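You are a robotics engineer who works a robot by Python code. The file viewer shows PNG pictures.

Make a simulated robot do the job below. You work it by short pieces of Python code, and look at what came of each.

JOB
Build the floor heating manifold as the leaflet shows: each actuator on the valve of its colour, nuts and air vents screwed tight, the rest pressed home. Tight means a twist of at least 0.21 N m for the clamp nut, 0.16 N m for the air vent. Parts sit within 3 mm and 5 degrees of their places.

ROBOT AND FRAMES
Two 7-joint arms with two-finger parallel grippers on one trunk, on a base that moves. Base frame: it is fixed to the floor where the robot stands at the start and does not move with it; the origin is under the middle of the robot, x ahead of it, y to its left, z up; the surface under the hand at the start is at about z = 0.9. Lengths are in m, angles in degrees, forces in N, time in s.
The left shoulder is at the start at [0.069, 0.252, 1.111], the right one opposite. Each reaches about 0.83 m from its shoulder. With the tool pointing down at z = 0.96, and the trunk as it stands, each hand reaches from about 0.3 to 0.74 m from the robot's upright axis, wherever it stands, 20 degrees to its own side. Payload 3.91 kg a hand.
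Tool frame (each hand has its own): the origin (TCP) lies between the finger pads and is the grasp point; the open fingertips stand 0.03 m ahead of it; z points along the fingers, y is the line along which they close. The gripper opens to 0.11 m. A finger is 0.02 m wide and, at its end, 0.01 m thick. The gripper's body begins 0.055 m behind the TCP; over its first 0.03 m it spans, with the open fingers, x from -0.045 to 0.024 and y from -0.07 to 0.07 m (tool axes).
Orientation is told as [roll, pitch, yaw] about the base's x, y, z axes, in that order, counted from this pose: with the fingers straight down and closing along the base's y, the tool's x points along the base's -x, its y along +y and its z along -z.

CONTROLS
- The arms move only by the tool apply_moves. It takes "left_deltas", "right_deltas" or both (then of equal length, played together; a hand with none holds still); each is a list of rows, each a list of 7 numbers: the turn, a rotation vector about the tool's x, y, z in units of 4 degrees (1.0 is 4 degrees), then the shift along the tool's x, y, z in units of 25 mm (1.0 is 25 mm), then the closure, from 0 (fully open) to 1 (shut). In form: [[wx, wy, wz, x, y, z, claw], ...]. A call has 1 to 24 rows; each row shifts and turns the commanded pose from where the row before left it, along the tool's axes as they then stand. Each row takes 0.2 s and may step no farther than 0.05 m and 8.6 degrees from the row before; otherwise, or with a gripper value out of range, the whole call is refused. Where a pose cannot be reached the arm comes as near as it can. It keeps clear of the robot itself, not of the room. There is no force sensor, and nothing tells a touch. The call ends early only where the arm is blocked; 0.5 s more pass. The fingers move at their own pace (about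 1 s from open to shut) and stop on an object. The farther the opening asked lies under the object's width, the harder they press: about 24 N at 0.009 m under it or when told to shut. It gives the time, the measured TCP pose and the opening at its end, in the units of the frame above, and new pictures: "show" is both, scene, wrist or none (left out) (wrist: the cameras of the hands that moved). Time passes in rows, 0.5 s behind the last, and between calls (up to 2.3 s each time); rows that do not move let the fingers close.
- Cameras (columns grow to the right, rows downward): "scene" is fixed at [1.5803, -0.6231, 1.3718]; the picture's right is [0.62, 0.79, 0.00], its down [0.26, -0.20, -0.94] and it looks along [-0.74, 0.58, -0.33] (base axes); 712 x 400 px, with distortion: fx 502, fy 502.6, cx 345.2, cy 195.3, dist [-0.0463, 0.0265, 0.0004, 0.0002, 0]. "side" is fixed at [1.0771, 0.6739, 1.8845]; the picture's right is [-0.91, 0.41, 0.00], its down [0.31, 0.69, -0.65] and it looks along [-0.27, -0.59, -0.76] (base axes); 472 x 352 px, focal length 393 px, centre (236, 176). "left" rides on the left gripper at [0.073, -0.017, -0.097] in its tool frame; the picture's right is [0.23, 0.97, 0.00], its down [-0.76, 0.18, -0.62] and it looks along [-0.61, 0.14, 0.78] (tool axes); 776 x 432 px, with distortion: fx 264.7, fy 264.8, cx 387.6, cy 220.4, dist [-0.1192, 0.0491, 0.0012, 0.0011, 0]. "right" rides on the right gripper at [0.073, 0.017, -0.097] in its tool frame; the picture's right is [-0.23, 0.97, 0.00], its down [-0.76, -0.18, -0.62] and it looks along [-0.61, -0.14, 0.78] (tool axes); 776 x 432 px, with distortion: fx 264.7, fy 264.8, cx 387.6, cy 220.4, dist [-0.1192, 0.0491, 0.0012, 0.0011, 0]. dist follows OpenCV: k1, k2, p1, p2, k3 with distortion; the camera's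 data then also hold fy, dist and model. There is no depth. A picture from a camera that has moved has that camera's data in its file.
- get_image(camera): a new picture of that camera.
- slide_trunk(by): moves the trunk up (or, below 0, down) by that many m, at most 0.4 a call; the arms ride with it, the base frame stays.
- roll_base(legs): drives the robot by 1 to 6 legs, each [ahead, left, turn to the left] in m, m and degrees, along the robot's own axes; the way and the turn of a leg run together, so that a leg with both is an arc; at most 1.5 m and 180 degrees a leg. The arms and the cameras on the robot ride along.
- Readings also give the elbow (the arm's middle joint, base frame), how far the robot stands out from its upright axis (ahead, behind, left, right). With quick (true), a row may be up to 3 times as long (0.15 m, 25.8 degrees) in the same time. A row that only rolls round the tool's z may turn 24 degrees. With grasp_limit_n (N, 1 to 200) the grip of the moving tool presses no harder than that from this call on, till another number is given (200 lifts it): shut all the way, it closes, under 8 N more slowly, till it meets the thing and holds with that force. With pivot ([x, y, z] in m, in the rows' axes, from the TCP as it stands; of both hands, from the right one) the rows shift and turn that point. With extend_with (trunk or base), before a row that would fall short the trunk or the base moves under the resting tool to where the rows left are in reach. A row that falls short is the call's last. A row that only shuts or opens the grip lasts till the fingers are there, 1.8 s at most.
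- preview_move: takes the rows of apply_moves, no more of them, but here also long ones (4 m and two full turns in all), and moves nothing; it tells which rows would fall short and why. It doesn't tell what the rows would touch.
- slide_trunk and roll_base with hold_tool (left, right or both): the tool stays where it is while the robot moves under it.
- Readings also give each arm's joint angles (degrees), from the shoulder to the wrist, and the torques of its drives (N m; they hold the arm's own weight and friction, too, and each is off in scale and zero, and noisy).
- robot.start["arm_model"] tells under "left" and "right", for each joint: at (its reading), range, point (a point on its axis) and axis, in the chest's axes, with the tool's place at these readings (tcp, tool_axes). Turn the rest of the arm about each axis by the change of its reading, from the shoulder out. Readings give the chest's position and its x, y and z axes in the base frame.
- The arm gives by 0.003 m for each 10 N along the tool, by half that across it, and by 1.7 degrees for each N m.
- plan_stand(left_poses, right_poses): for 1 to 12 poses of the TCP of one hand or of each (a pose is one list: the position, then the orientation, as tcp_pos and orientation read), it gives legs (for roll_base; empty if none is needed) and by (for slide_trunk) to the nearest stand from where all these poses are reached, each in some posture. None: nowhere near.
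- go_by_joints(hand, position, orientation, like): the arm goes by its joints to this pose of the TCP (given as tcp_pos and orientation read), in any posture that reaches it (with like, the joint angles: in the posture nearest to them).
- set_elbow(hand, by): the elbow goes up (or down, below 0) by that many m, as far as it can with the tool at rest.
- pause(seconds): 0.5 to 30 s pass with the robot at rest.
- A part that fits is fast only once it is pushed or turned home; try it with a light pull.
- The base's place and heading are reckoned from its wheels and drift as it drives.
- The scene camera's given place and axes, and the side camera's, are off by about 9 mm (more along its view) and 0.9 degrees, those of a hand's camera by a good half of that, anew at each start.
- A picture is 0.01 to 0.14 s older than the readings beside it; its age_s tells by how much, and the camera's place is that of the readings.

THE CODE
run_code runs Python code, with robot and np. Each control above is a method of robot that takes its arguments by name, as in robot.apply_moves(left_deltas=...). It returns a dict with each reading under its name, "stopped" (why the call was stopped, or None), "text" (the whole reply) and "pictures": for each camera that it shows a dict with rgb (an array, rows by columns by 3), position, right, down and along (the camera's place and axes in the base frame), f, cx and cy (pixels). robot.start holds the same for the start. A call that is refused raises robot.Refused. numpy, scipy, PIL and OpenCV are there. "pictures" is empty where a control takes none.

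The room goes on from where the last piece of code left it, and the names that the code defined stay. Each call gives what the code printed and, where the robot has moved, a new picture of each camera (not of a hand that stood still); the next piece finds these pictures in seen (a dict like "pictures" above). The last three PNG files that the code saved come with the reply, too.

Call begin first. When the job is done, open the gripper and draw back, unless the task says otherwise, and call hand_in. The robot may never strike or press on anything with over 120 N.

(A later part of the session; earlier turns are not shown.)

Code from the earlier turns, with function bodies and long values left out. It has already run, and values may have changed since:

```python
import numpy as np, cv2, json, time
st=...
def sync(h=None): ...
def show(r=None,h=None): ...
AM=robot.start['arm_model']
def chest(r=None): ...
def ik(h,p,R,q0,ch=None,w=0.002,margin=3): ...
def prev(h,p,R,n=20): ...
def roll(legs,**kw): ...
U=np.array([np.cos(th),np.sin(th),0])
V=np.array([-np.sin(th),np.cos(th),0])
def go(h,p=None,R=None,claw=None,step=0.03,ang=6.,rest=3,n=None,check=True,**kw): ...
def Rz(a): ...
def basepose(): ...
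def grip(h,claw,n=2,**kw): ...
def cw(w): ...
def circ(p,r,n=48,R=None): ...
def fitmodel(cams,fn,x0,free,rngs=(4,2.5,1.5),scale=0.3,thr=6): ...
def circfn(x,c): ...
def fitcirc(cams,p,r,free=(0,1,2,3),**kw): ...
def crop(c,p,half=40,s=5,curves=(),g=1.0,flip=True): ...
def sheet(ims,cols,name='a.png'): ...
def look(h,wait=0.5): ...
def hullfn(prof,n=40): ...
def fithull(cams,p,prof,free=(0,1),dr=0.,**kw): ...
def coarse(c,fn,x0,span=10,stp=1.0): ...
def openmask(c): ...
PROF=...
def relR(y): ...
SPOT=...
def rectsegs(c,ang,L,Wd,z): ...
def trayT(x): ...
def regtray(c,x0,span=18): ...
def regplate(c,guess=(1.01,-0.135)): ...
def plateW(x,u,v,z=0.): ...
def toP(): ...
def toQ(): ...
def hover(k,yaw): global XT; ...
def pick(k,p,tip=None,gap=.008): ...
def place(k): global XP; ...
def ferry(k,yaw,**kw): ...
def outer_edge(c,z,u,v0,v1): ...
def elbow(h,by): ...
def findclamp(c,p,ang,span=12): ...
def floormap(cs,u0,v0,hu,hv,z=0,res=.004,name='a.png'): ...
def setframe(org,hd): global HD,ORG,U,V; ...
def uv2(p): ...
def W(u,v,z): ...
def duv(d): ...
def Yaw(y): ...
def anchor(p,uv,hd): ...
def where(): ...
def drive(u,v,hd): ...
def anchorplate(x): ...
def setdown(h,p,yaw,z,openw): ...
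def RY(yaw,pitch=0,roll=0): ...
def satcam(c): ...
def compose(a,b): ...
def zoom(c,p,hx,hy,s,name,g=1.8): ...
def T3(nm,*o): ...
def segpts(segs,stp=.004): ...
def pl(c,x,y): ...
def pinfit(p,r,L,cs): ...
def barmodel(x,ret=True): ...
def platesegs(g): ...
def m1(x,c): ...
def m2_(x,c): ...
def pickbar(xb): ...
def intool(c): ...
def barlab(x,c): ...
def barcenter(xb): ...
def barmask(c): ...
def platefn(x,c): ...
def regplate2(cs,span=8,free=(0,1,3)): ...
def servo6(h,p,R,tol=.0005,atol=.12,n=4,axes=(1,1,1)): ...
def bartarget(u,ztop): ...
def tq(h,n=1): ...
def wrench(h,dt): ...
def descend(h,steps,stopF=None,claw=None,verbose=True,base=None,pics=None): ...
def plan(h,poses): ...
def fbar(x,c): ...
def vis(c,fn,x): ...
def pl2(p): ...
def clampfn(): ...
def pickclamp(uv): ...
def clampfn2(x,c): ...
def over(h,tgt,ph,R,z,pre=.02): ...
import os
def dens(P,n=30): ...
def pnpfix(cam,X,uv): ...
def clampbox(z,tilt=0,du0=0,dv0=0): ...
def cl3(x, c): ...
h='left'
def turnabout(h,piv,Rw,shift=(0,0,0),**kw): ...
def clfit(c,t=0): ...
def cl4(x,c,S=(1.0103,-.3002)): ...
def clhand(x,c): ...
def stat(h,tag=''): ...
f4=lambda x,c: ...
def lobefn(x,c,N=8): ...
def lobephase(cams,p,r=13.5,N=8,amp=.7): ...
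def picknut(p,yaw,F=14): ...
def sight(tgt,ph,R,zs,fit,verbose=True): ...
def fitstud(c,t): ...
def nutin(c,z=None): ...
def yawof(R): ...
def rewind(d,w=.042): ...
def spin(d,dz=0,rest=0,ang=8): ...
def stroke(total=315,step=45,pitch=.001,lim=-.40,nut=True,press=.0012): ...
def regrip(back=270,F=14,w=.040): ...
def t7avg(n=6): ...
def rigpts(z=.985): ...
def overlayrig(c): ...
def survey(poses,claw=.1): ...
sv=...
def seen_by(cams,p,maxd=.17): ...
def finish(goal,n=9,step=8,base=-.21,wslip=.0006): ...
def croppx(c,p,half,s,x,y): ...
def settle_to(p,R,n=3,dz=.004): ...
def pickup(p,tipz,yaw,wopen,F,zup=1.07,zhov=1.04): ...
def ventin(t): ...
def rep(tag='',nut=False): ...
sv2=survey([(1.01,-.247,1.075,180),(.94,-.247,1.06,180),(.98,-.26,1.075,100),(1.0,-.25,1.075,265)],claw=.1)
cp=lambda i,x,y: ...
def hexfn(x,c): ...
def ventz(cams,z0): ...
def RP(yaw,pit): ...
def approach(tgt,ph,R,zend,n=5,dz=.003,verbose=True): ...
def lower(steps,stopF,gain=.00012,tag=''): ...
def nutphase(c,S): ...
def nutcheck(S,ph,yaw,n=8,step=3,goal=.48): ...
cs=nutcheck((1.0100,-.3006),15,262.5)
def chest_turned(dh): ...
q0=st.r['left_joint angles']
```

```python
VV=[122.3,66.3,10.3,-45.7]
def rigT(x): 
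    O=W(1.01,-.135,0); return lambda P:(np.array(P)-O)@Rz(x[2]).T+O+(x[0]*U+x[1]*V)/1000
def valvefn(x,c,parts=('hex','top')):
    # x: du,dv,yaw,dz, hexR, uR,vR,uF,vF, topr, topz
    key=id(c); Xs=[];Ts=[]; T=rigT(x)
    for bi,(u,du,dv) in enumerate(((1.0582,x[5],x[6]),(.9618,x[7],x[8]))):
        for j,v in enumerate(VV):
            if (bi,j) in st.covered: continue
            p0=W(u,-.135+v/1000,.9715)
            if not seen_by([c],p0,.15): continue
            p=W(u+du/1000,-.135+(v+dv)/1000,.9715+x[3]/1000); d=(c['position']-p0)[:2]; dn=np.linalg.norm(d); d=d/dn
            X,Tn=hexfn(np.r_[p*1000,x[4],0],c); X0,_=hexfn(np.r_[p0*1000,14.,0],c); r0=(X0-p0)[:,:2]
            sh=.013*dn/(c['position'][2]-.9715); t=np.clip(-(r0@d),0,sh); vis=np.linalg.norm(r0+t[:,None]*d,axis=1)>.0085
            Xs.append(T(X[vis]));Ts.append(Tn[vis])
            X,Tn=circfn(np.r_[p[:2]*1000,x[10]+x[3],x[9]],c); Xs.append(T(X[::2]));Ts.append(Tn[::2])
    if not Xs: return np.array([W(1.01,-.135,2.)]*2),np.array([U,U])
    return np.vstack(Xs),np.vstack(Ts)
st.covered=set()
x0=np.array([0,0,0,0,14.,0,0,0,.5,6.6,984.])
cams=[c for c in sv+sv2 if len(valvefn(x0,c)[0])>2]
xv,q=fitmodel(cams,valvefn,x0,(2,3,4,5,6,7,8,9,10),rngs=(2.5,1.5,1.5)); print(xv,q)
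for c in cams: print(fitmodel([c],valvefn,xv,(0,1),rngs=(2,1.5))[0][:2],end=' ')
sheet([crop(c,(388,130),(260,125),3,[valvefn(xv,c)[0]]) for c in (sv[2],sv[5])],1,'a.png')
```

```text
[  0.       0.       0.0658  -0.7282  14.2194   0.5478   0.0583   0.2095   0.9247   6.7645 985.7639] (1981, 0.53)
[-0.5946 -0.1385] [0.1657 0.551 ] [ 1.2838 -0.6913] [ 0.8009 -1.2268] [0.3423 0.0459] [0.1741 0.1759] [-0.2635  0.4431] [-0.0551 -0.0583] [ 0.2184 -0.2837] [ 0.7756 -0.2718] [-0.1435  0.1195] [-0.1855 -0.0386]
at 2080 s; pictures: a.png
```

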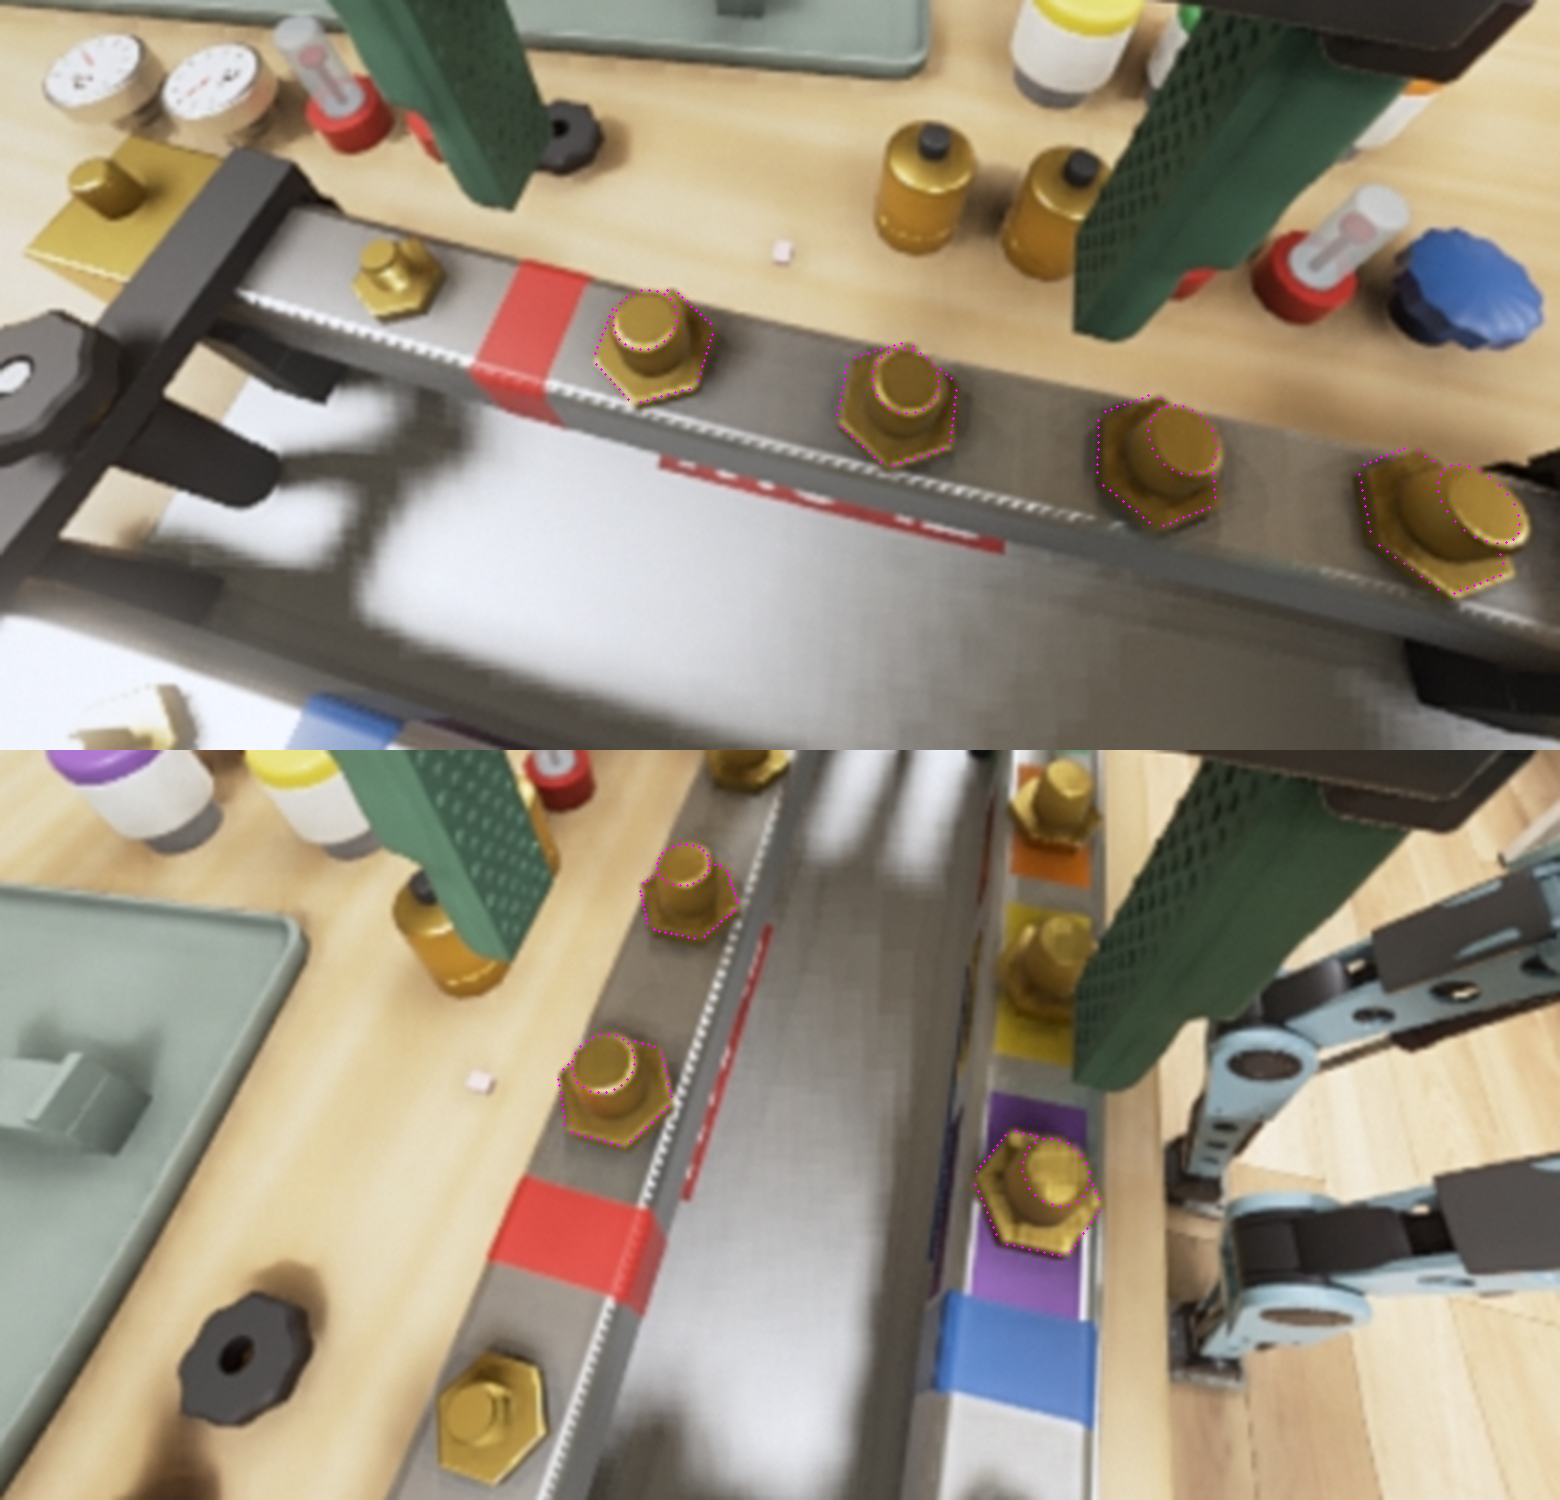

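```python
go(h,W(.93,-.15,1.11),RY(180),claw=cw(.1),rest=0,ang=8)
roll([[0,0,-20.]]); print(where()); show(h='left')
for p,y in((W(1.058,-.125,1.02),90),(W(1.058,-.013,1.02),90),(W(.72,-.042,.94),90)): print(prev(h,p,RY(y))[:250])
sv3=survey([(.95,-.06,1.07,180),(.95,-.15,1.07,180),(1.0,-.06,1.07,120),(1.0,-.05,1.07,90),(1.0,-.13,1.07,90),(1.02,-.09,1.07,170),(1.0,-.09,1.07,230)])
x=xv.copy(); d,s=coarse(sv3[0],lambda x,c:valvefn(xv,c),xv,8,1.); print(duv(d)*1000,s); x[:2]=duv(d)[:2]*1000
x,q=fitmodel(sv3,valvefn,x,(0,1,2,3),rngs=(4,2.5,1.5,1.5)); print(x[:4],q)
for c in sv3: print(fitmodel([c],valvefn,x,(0,1),rngs=(2,1.5))[0][:2]-x[:2],end=' ')
sheet([crop(c,(388,130),(260,125),3,[valvefn(x,c)[0]]) for c in (sv3[1],sv3[3])],1,'a.png')
```

```text
[  1.4666   0.0903 160.9817]
left pos [0.9117, 0.2401, 1.1092] ori [-0.1, -0.4, 179.1] w 0.1003 q [129.3, 38.2, -104.4, 86.1, 105.7, -89.2, 45.0] elb [1.1492, 0.0425, 1.2981]
every row is in reach
every row is in reach
every row is in reach
[ 2.1895 -2.8646  0.    ] 5.635156154632568
[ 0.774  -2.2265  0.1873 -1.0041] (2208, 0.55)
[0.8839 0.0247] [0.3714 0.8071] [-0.3593 -0.148 ] [ 0.1517 -0.2124] [ 0.0706 -0.6347] [-0.1714  0.1108] [0.2092 0.2328]
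at 2100 s; pictures: scene, right, left, side, a.png
```

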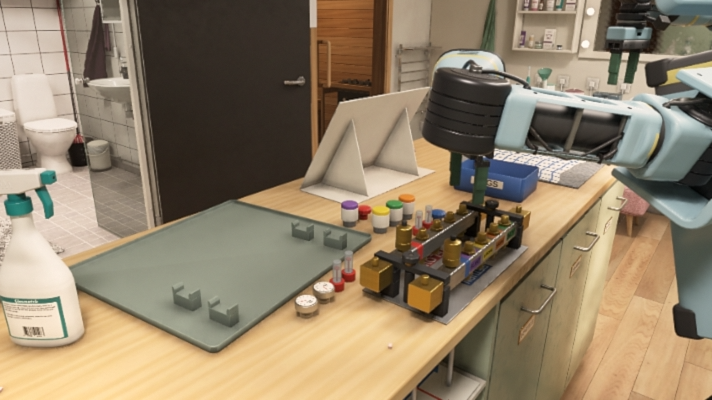

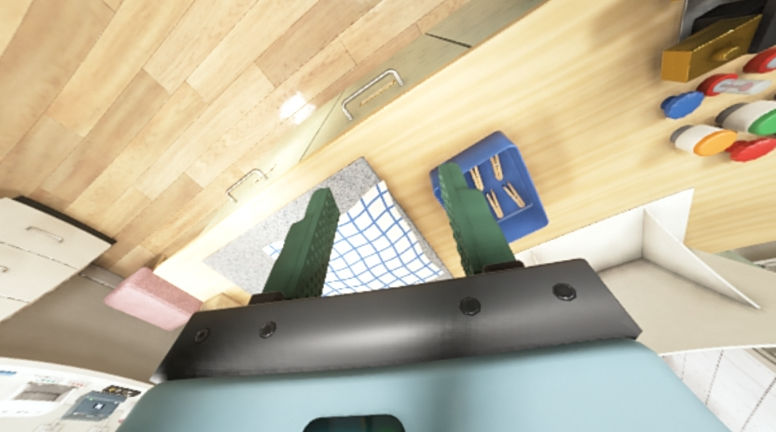

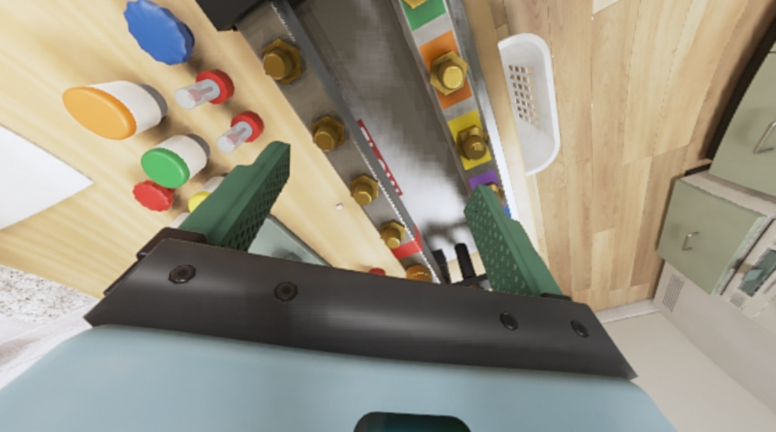

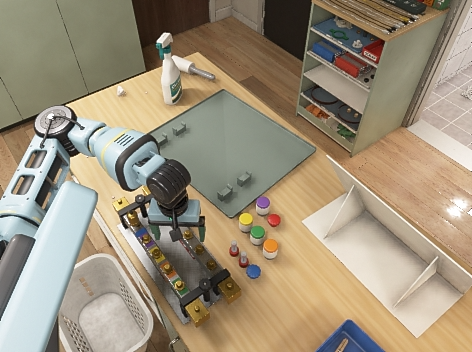

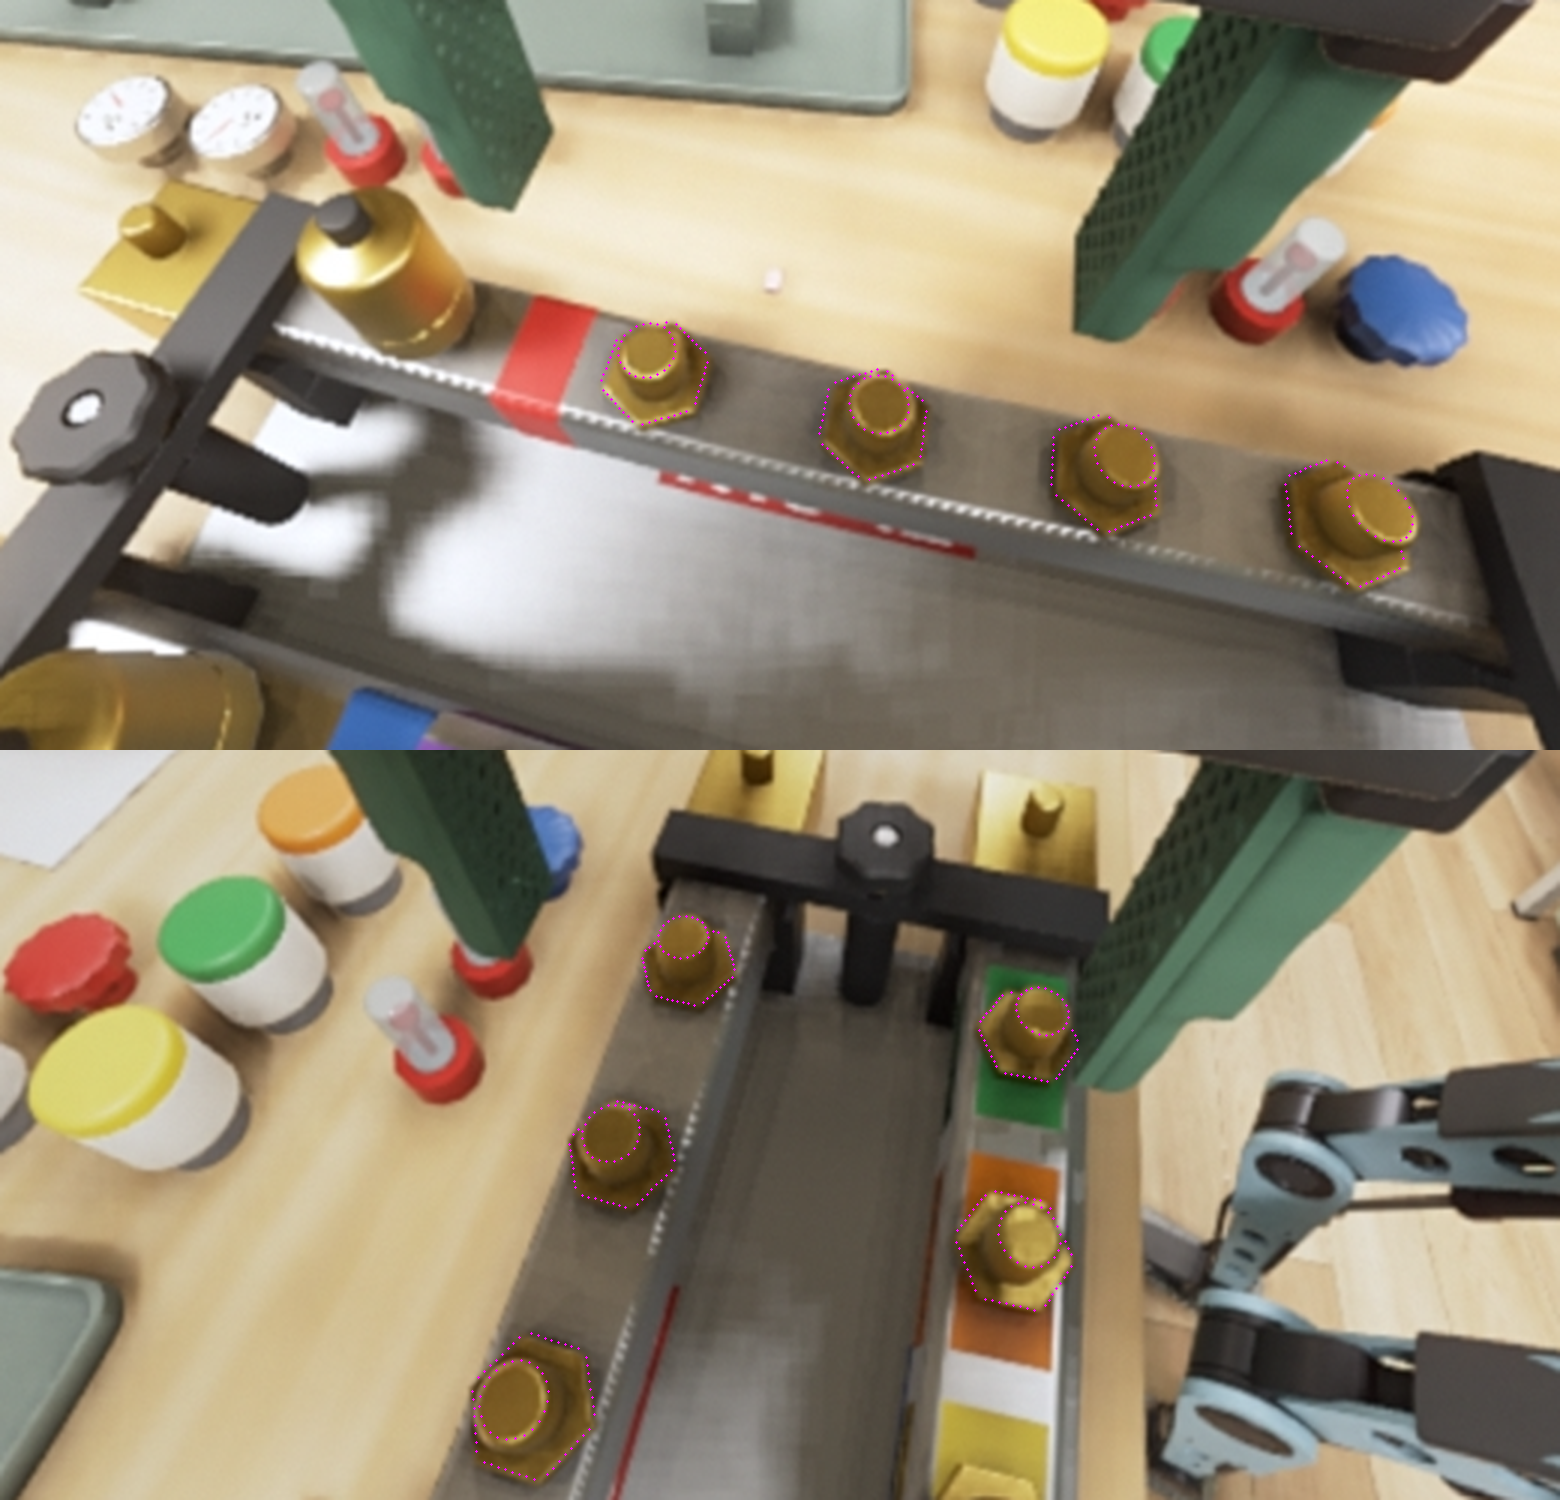

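```python
anchor(W(1.01,-.135,0)+(x[0]*U+x[1]*V)/1000,(1.01,-.135),HD+x[2]); xv[:3]=0; print(fitmodel(sv3,valvefn,xv,(0,1,2),rngs=(1.5,))[0][:3])
RP_=[(1.0587,-.135+(v+.06)/1000) for v in VV]; FP_=[(.9620,-.135+(v+.92)/1000) for v in VV]
pv=survey([(.83,-.03,1.07,180),(.78,-.04,1.05,180),(.74,-.07,1.04,180),(.78,-.07,1.05,90),(.78,-.0,1.05,90),(.78,-.01,1.05,250)],claw=.1)
ACT={};ims=[]
for nm in('green','orange','yellow','purple'):
    p0=W(*SPOT[nm],.953); cams=[c for c in seen_by(pv,p0,.16)]
    d,s=coarse(cams[0],hullfn(PROF['act']),np.r_[p0*1000,0],8)
    p,dr,q,cv=fithull(cams,p0+d,PROF['act'],free=(0,1,2,3),rngs=(3,2,1.5)); print(nm,len(cams),duv(p-W(0,0,0)),dr,q); ACT[nm]=p
    ims+=[crop(c,p-[0,0,.015],50,3,[X,circ([p[0],p[1],.9],.017)]) for c,X in (list(zip(cams,cv))*5)[:5]]
sheet(ims,5,'a.png')
```

```text
[ 0.0314 -0.0232 -0.0355]
green 6 [ 0.797  -0.0252  0.9542] 0.20993618138514378 (254, 0.33)
orange 5 [0.7964 0.0304 0.9545] 0.23019961050581256 (194, 0.37)
yellow 5 [ 0.7962 -0.079   0.9543] 0.3353933510477089 (219, 0.33)
purple 3 [ 0.7186 -0.0957  0.9542] 0.3182127937922265 (134, 0.26)
at 2116 s; pictures: scene, left, side, a.png
```

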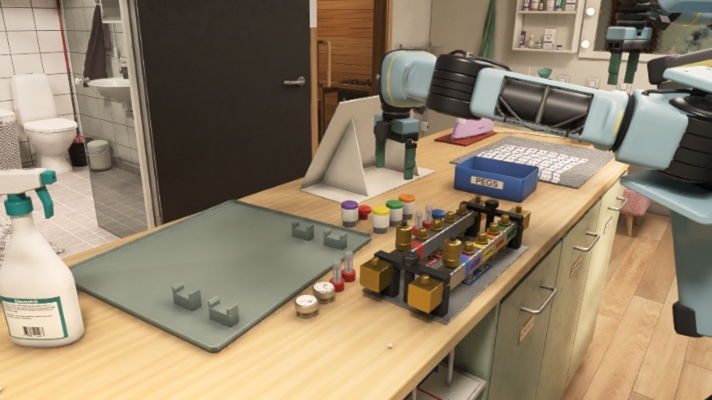

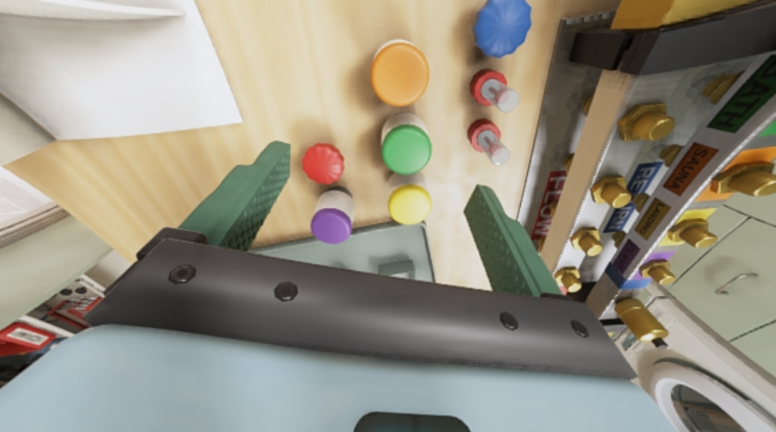

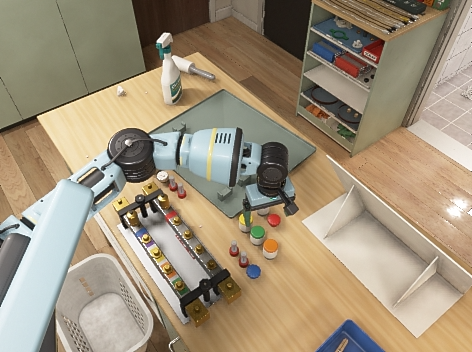

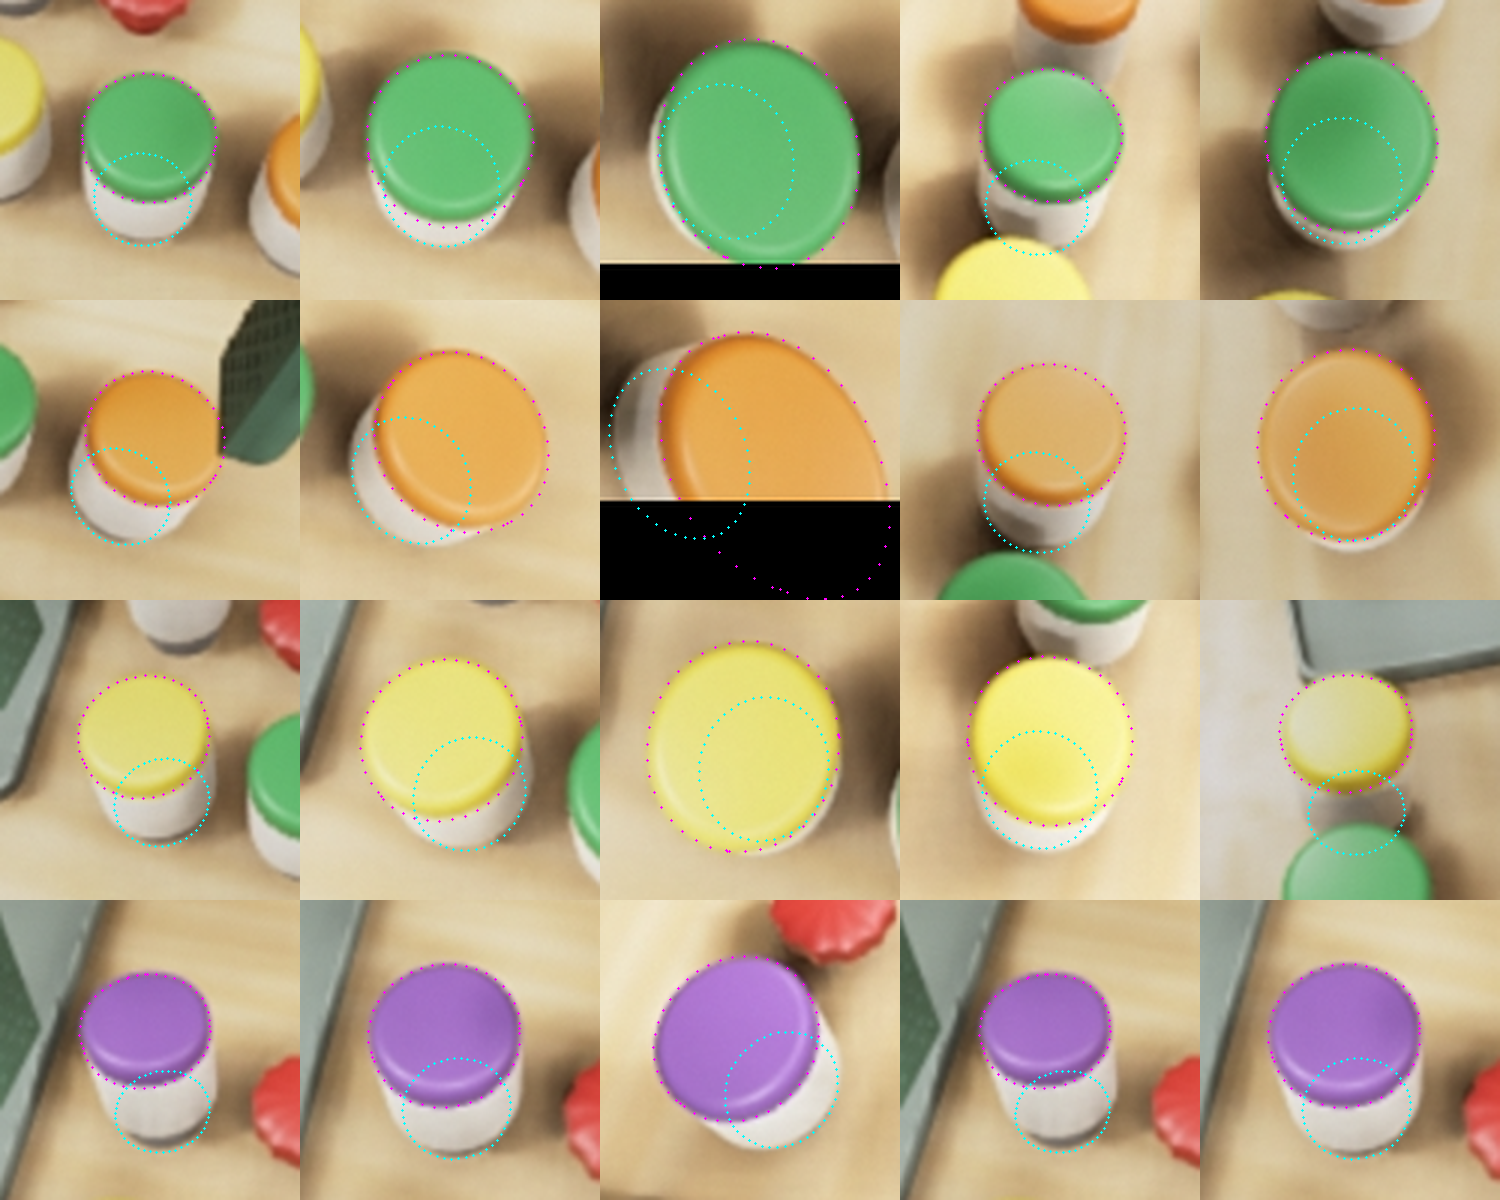

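```python
ims=[crop(pv[3],ACT['green']-[0,0,.02],42,6),crop(pv[3],ACT['orange']-[0,0,.02],42,6),crop(pv[5],ACT['yellow']-[0,0,.02],42,6),crop(sv3[3],ACT['green']-[0,0,.02],42,6),crop(sv3[4],ACT['yellow']-[0,0,.02],42,6),crop(pv[5],ACT['purple']-[0,0,.02],42,6)]
sheet(ims,3,'a.png'); print(len(os.listdir('pics')),sorted(os.listdir('pics'))[:40]); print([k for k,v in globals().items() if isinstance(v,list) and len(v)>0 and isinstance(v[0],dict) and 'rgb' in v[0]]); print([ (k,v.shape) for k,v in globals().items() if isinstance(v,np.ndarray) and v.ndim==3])
```

```text
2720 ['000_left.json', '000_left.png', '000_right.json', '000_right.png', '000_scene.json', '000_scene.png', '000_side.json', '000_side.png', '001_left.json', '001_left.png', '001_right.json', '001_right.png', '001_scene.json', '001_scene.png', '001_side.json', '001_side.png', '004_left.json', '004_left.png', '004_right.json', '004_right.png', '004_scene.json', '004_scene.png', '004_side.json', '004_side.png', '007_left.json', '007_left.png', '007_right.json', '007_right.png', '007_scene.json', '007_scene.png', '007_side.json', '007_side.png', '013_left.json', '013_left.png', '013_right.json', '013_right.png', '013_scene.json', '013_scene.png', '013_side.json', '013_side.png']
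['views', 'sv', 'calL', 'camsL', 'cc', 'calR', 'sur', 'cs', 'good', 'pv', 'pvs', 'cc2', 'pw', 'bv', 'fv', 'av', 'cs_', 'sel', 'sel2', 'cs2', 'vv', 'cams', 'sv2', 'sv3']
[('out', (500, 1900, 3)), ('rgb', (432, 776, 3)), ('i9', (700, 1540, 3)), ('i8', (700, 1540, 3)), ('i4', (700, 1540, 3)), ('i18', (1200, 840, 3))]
at 2116 s; pictures: a.png
```

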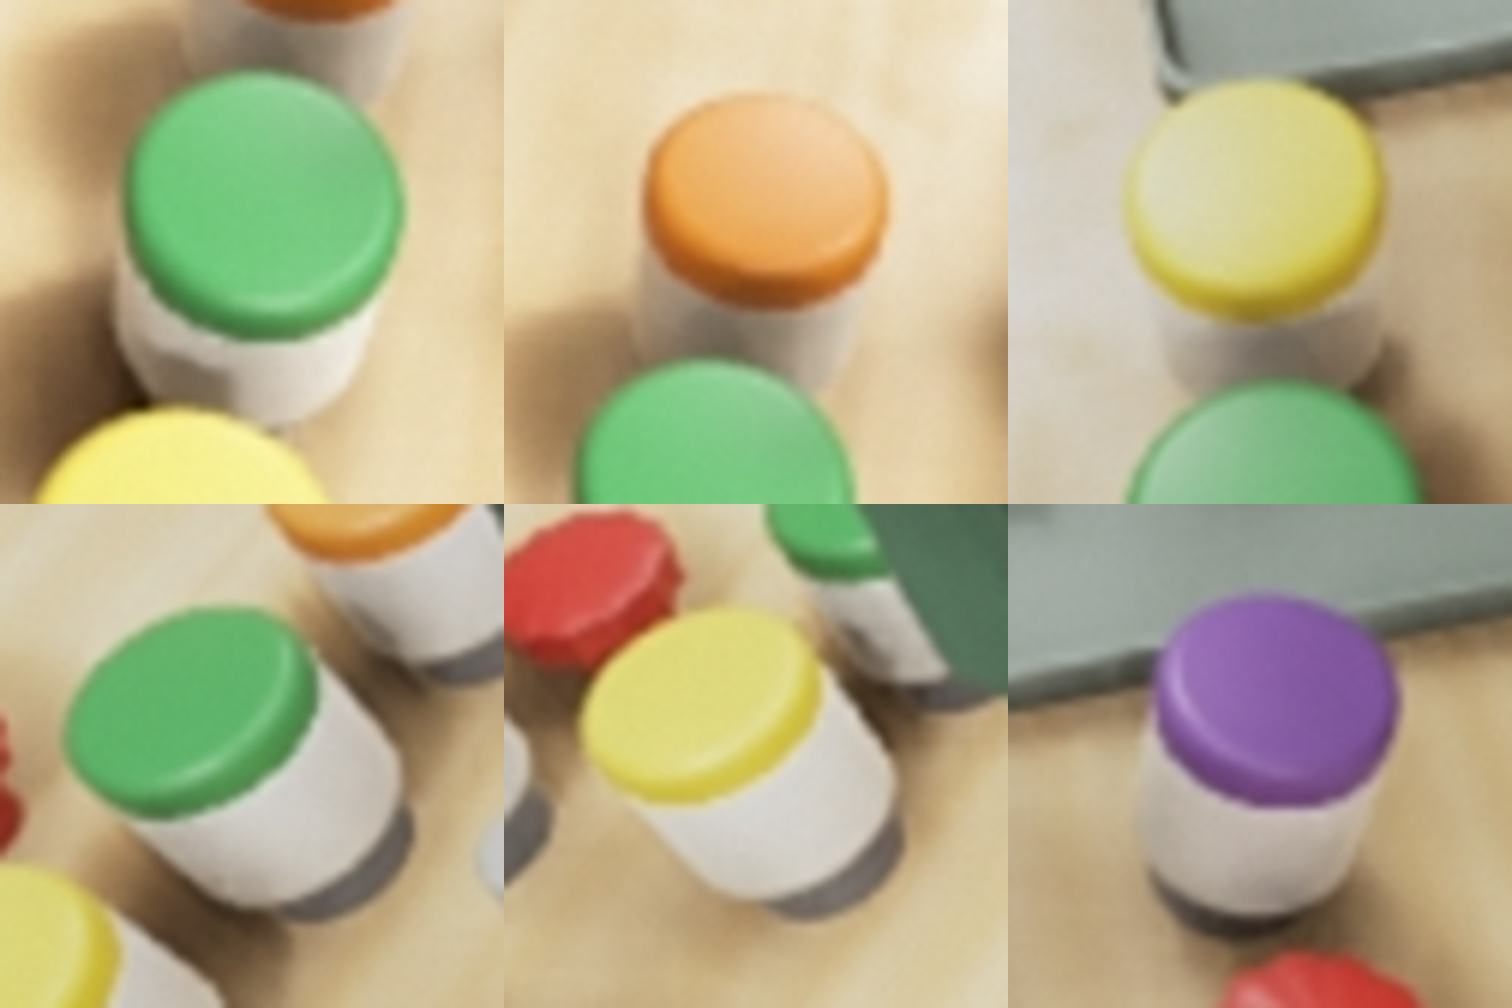

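```python
PROF['act']=[(0,17.75),(-2.5,19.95),(-8,19.95)]
def actin(t,top=.9543):
    prof=[(-a,b) for a,b in PROF['act']]
    m=np.full((432,776),255,np.uint8); t['mask']=m
    def fn(x,c):
        X,T=hullfn(prof)(x,c) if not hasattr(st,'_f') or st._f is None else st._f(x,c)
        return X,T
    hf=hullfn(prof); x0=np.r_[0,-.4,(st.gz-top)*1000,0]; X,T=hf(x0,t); keep=np.abs(X[:,1])<.0165
    f=lambda x,c:tuple(a[keep] for a in hf(x,c))
    x,q=fitmodel([t],f,x0,(0,1),rngs=(3,2,1.5)); print('in hand',x[:3],q); return x[:3]/1000,f(x,t)[0]
go(h,W(.80,-.02,1.07),RY(170),rest=0,ang=8)
ca,c1,c2,t=pickup(ACT['green'],.921,90,.054,200,zup=1.10,zhov=1.02)
pc,X=actin(t)
sheet([crop(k,(385,200),(75,75),5,[X,circ([pc[0],pc[1],st.gz-.9],.017)],g=1.1) for k in (intool(c1),t)],2,'a.png')
```

```text
settled: err [ 1.3 -0.2 -0.2] est [ 0.2 -0.1 -0.2] rot [ 0.12 -0.09  0.09] [106.9, 40.2, -101.3, 68.0, 94.0, -78.6, -43.2]
w 0.0391 0.0391 gz 0.9506378105049685
in hand [ 0.0215 -0.4762 -3.6622] (26, 1.51)
at 2131 s; pictures: scene, left, side, a.png
```

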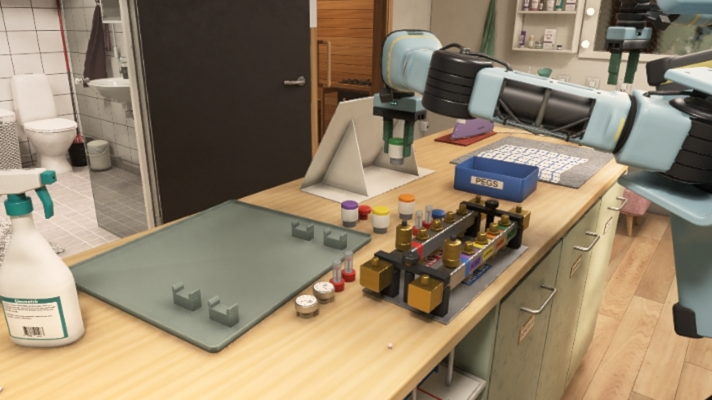

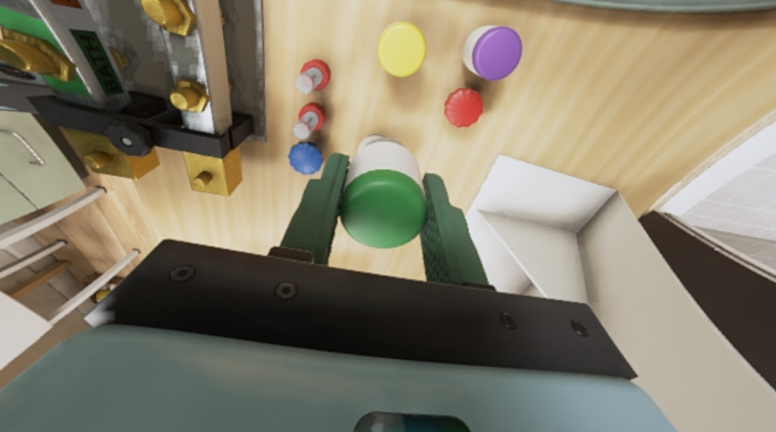

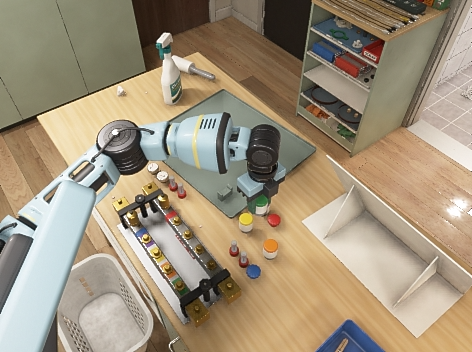

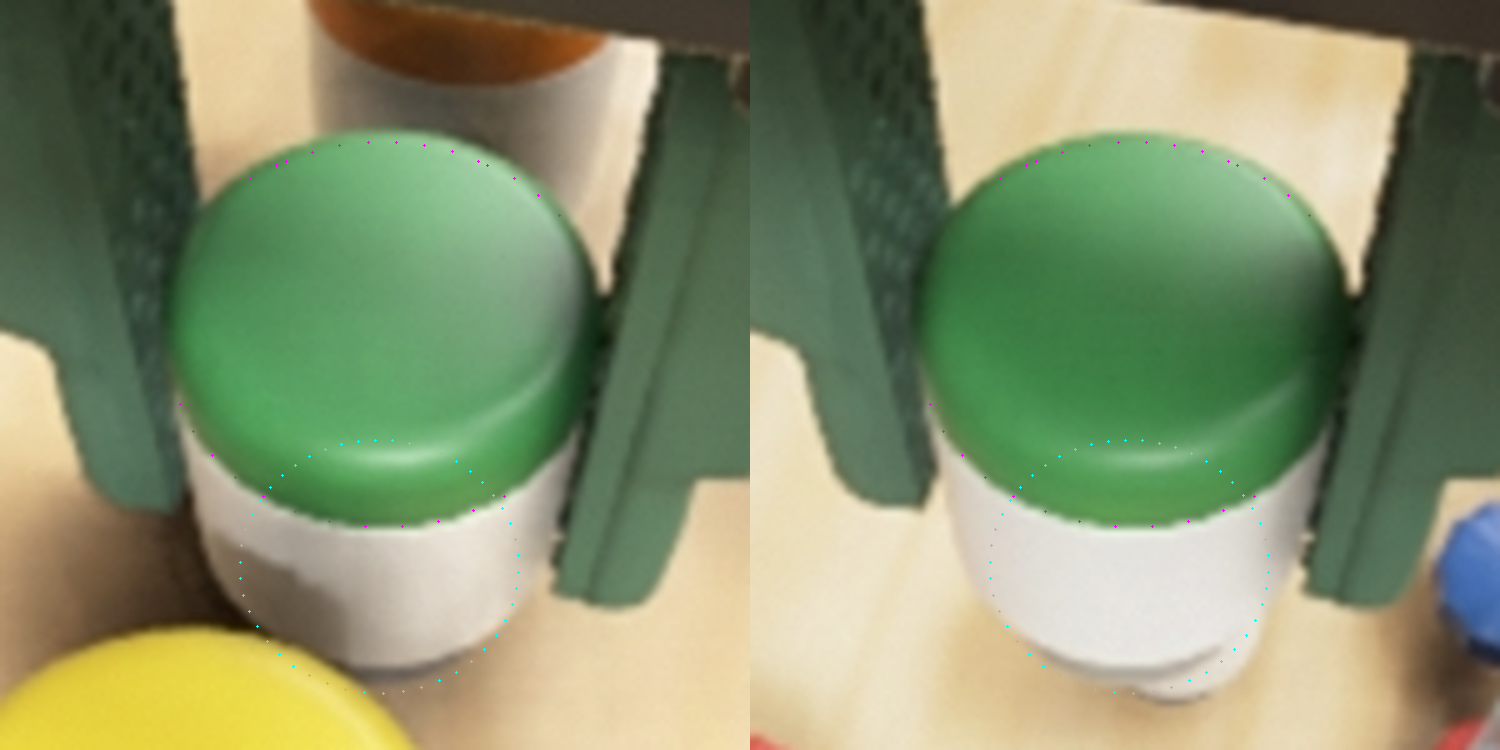

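```python
go(h,W(*RP_[0],1.10),RY(90),rest=0)
c=approach(W(*RP_[0],.985),(-.0002,0,.05),RY(90),1.0385)
o=lower([.0015]*12,6); c=o[-1][0]
sheet([crop(c,(385,180),(110,80),4,[],g=1.1)],1,'a.png')
```

```text
approach errs [1.3 1.8] [-0.5  1.2] [ 0.7 -0.3] [-0.7  0.4] [0.1 0.5] [ 1.1 -0.6] rot [0.09 0.08 0.09] [120.9, 58.4, -101.2, 133.0, 94.9, -85.3, 3.1]
z 1036.8 uv [ 49.6 120.2] F [ 0.1 -0.2  0.1] t7 -0.20 w 0.0391
z 1035.5 uv [ 48.3 121.2] F [0.4 0.1 0.7] t7 -0.17 w 0.0391
z 1034.7 uv [ 47.9 121.9] F [-0.7  1.2  1.7] t7 -0.17 w 0.0391
z 1032.6 uv [ 47.8 121.8] F [-1.9  2.4  1.2] t7 -0.18 w 0.0391
z 1031.8 uv [ 47.4 121.4] F [0.7 2.  0.1] t7 -0.18 w 0.0391
z 1029.0 uv [ 47.7 121.6] F [0.2 0.1 0.2] t7 -0.21 w 0.0391
z 1027.7 uv [ 47.8 122.4] F [ 0.1  0.4 -1.1] t7 -0.25 w 0.0391
z 1027.3 uv [ 47.7 121.5] F [ 0.3 -0.1 -0.1] t7 -0.15 w 0.0391
z 1025.3 uv [ 47.5 122.4] F [ 0.3 -0.2  0.8] t7 -0.20 w 0.0391
z 1023.9 uv [ 48.2 122.3] F [ 0.1 -0.   0.2] t7 -0.19 w 0.0391
z 1021.8 uv [ 47.5 121.8] F [-0.4  0.7 -0.4] t7 -0.16 w 0.0391
z 1021.8 uv [ 47.6 121.8] F [-1.1 -2.3  6.1] t7 -0.15 w 0.0391
at 2154 s; pictures: scene, left, side, a.png
```

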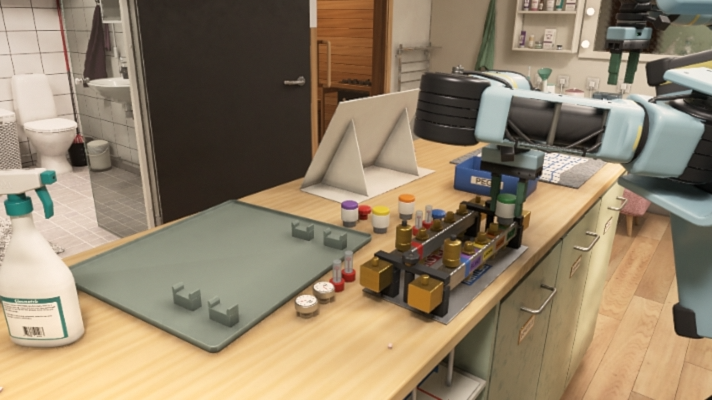

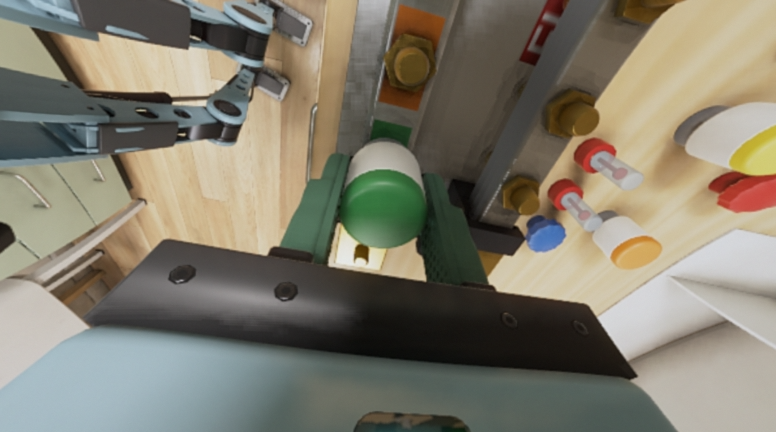

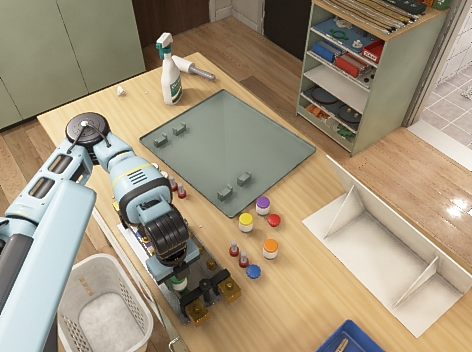

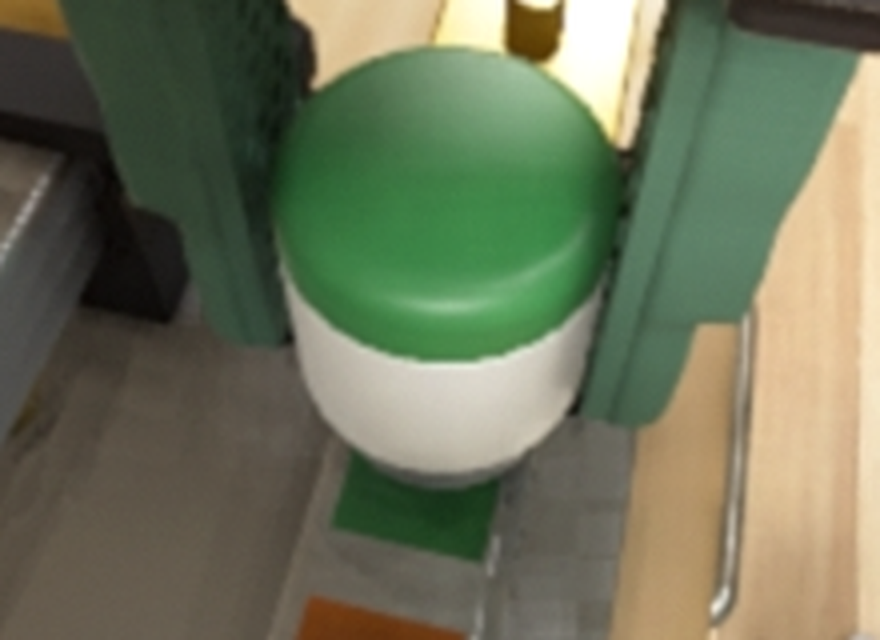

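```python
o=lower([.0012]*8,19,gain=0); c=o[-1][0]; pc2,X=actin(intool(c))
def pull(steps=(.003,.002,.0015,.001,.001,.001,.001),F0=-5):
    out=[]
    for d in steps:
        go(h,st.cmd[h][0]+[0,0,d],check=False,rest=0,step=.003); t1=tq(h); c=look(h); F=wrench(h,(tq(h)+t1)/2-st.t0); out.append((c,F)); print('up: z %.1f'%(c['tcp'][0][2]*1000),'F',np.round(F,1))
        if F[2]<F0 or c['tcp'][0][2]>out[0][0]['tcp'][0][2]+.003: break
    return out
o2=pull((.003,.002,.0015,.001,.001,.001,.001,.001,.001))
```

```text
z 1021.8 uv [ 47.4 121.8] F [ 0.7 -1.3  8.7] t7 -0.15 w 0.0391
z 1021.9 uv [ 47.4 121.9] F [ 0.6 -1.8 10.3] t7 -0.15 w 0.0391
z 1021.6 uv [ 47.5 121.8] F [-0.7 -0.8 15.4] t7 -0.15 w 0.0391
z 1021.6 uv [ 47.5 121.8] F [-0.5 -1.2 15.4] t7 -0.15 w 0.0391
z 1021.5 uv [ 47.4 121.8] F [-0.4 -1.4 17.7] t7 -0.14 w 0.0391
z 1021.6 uv [ 47.5 121.8] F [-0.1 -1.5 20.4] t7 -0.10 w 0.0391
in hand [ 0.0184 -0.4624 -3.6622] (24, 1.24)
up: z 1021.6 F [ 0.2 -1.5 11. ]
up: z 1021.5 F [-0.4 -0.2  7.3]
up: z 1021.5 F [-2.9 -0.   2.7]
up: z 1021.5 F [-2.2  2.  -0.7]
up: z 1021.5 F [-2.   2.1  0.7]
up: z 1021.5 F [-2.6  2.8 -2.8]
up: z 1021.5 F [-0.2  0.7 -4.3]
up: z 1021.5 F [  0.6   1.3 -10.1]
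at 2167 s; pictures: scene, side
```

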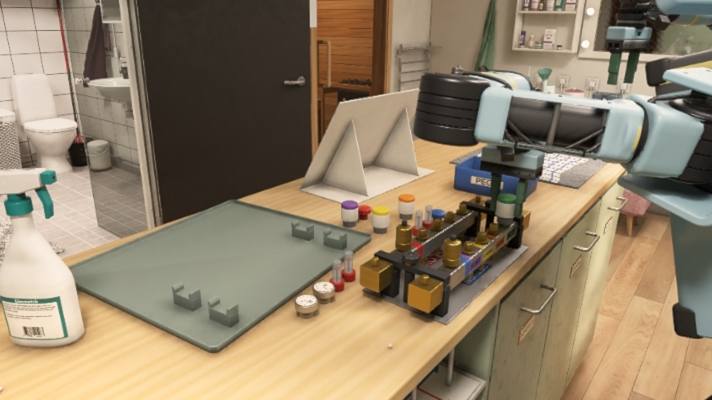

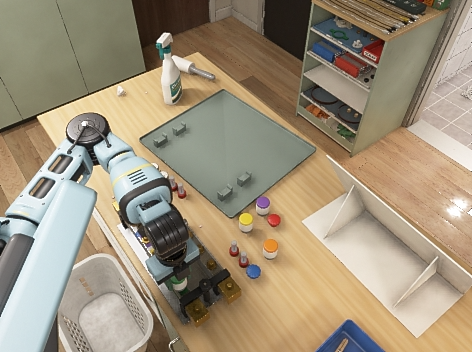

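```python
def release(w,up=.06,dz=.002):
    go(h,st.cmd[h][0]-[0,0,dz],check=False,rest=0); grip(h,cw(w)); go(h,st.cmd[h][0]+[0,0,.02],check=False,step=.007,rest=0); go(h,st.cmd[h][0]+[0,0,up-.02],check=False,step=.02,rest=1)
release(.056,.075)
def presshome(tgt,ztop,zseat,ph,yaw,Fp=19,Rr=None):
    """ztop: TCP height at which the part meets the pin's top, zseat: seated"""
    R=RY(yaw) if Rr is None else Rr
    go(h,W(*tgt,max(st.cmd[h][0][2],ztop+.03)),R,rest=0,ang=8)
    c=approach(W(*tgt,ztop-ph[2]),ph,R,ztop+.003)
    o=lower([.0015]*int((ztop+.003-zseat)/.0015+6),6); z=o[-1][0]['tcp'][0][2]
    if z>zseat+.003:
        print('stopped high',z); return False,o
    o+=lower([.0015]*7,Fp,gain=0)
    o2=pull((.003,.002,.0015,.001,.001,.001,.001,.001,.001,.001),F0=-4.5)
    ok=o2[-1][1][2]<-4.5; print('fast' if ok else 'NOT FAST'); return ok,o+o2
def doact(nm,j):
    ca,c1,c2,t=pickup(ACT[nm],.921,90,.054,200,zup=1.10,zhov=1.02); pc,X=actin(t); assert .0375<c2['w']<.041 and abs(pc[0])<.0013
    hb=st.gz-.9
    ok,o=presshome((RP_[j][0]-.0004,RP_[j][1]),.985+hb,.9712+hb,(pc[0]*.5-.0002,-.0003,hb),90)
    sheet([crop(t,(385,200),(75,75),4,[X],g=1.1),crop(o[-1][0],(385,180),(75,75),4,[],g=1.1)],2,'a.png')
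    if ok: release(.056,.075)
    return ok
doact('orange',1)
```

```text
settled: err [-0.7 -0.8 -1. ] est [-0.1 -0.3 -0.5] rot [-0.07 -0.07  0.01] [106.9, 31.8, -102.3, 61.9, 95.4, -78.4, -41.1]
w 0.039 0.039 gz 0.9503450386274085
in hand [ 0.1197 -0.3348 -3.955 ] (23, 0.68)
approach errs [0.4 1.9] [ 1.2 -1.1] [ 0.1 -1.1] [ 0.6 -0.2] [0.5 0.7] [-0.2  0.7] rot [-0.02 -0.06 -0.04] [123.8, 69.4, -103.0, 135.9, 95.0, -87.3, -5.1]
z 1037.8 uv [48.2 65.6] F [-0.4  0.1 -1.3] t7 -0.17 w 0.039
z 1035.9 uv [47.5 64.6] F [ 0.3 -0.3  0.9] t7 -0.21 w 0.039
z 1035.8 uv [47.3 64.5] F [ 0.2 -0.   0.5] t7 -0.15 w 0.039
z 1033.5 uv [47.  64.7] F [0.7 0.4 1.6] t7 -0.18 w 0.039
z 1031.7 uv [47.7 64.1] F [0.  0.  1.3] t7 -0.15 w 0.039
z 1029.9 uv [47.6 65.1] F [-0.1 -0.3  1. ] t7 -0.21 w 0.039
z 1028.1 uv [48.5 65.5] F [-0.1 -0.3  0.1] t7 -0.17 w 0.039
z 1025.2 uv [47.1 65.8] F [-0.3  0.2  0.8] t7 -0.18 w 0.039
z 1024.9 uv [48.4 65.3] F [-1.6  0.3  1.8] t7 -0.15 w 0.039
z 1023.3 uv [49.1 65.7] F [-2.1 -0.8  1.1] t7 -0.19 w 0.039
z 1023.0 uv [47.8 65.4] F [-3.3 -0.8  0.4] t7 -0.16 w 0.0389
z 1023.2 uv [48.2 65.6] F [-0.4 -1.2  6.5] t7 -0.21 w 0.0389
z 1023.2 uv [48.2 65.6] F [-0.2 -1.5  8.2] t7 -0.18 w 0.0389
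z 1022.9 uv [48.2 65.6] F [ 0.3 -2.3 13.7] t7 -0.17 w 0.0389
z 1023.1 uv [48.1 65.6] F [ 0.4 -2.6 15.5] t7 -0.24 w 0.0389
z 1023.1 uv [48.1 65.6] F [ 0.6 -3.2 18.9] t7 -0.21 w 0.0389
z 1022.8 uv [48.  65.9] F [ 0.3 -6.9 24.2] t7 -0.23 w 0.0389
up: z 1023.2 F [ 0.2 -6.7 16.8]
up: z 1023.2 F [-0.5 -5.2 10.4]
up: z 1023.2 F [ 0.9 -2.8  5.4]
up: z 1023.1 F [ 0.7 -2.2  2.2]
up: z 1023.1 F [-0.7 -3.1  1. ]
up: z 1023.2 F [-0.2 -0.3 -2.1]
up: z 1023.1 F [ 0.3  1.  -9.1]
fast
at 2221 s; pictures: scene, left, side, a.png
```

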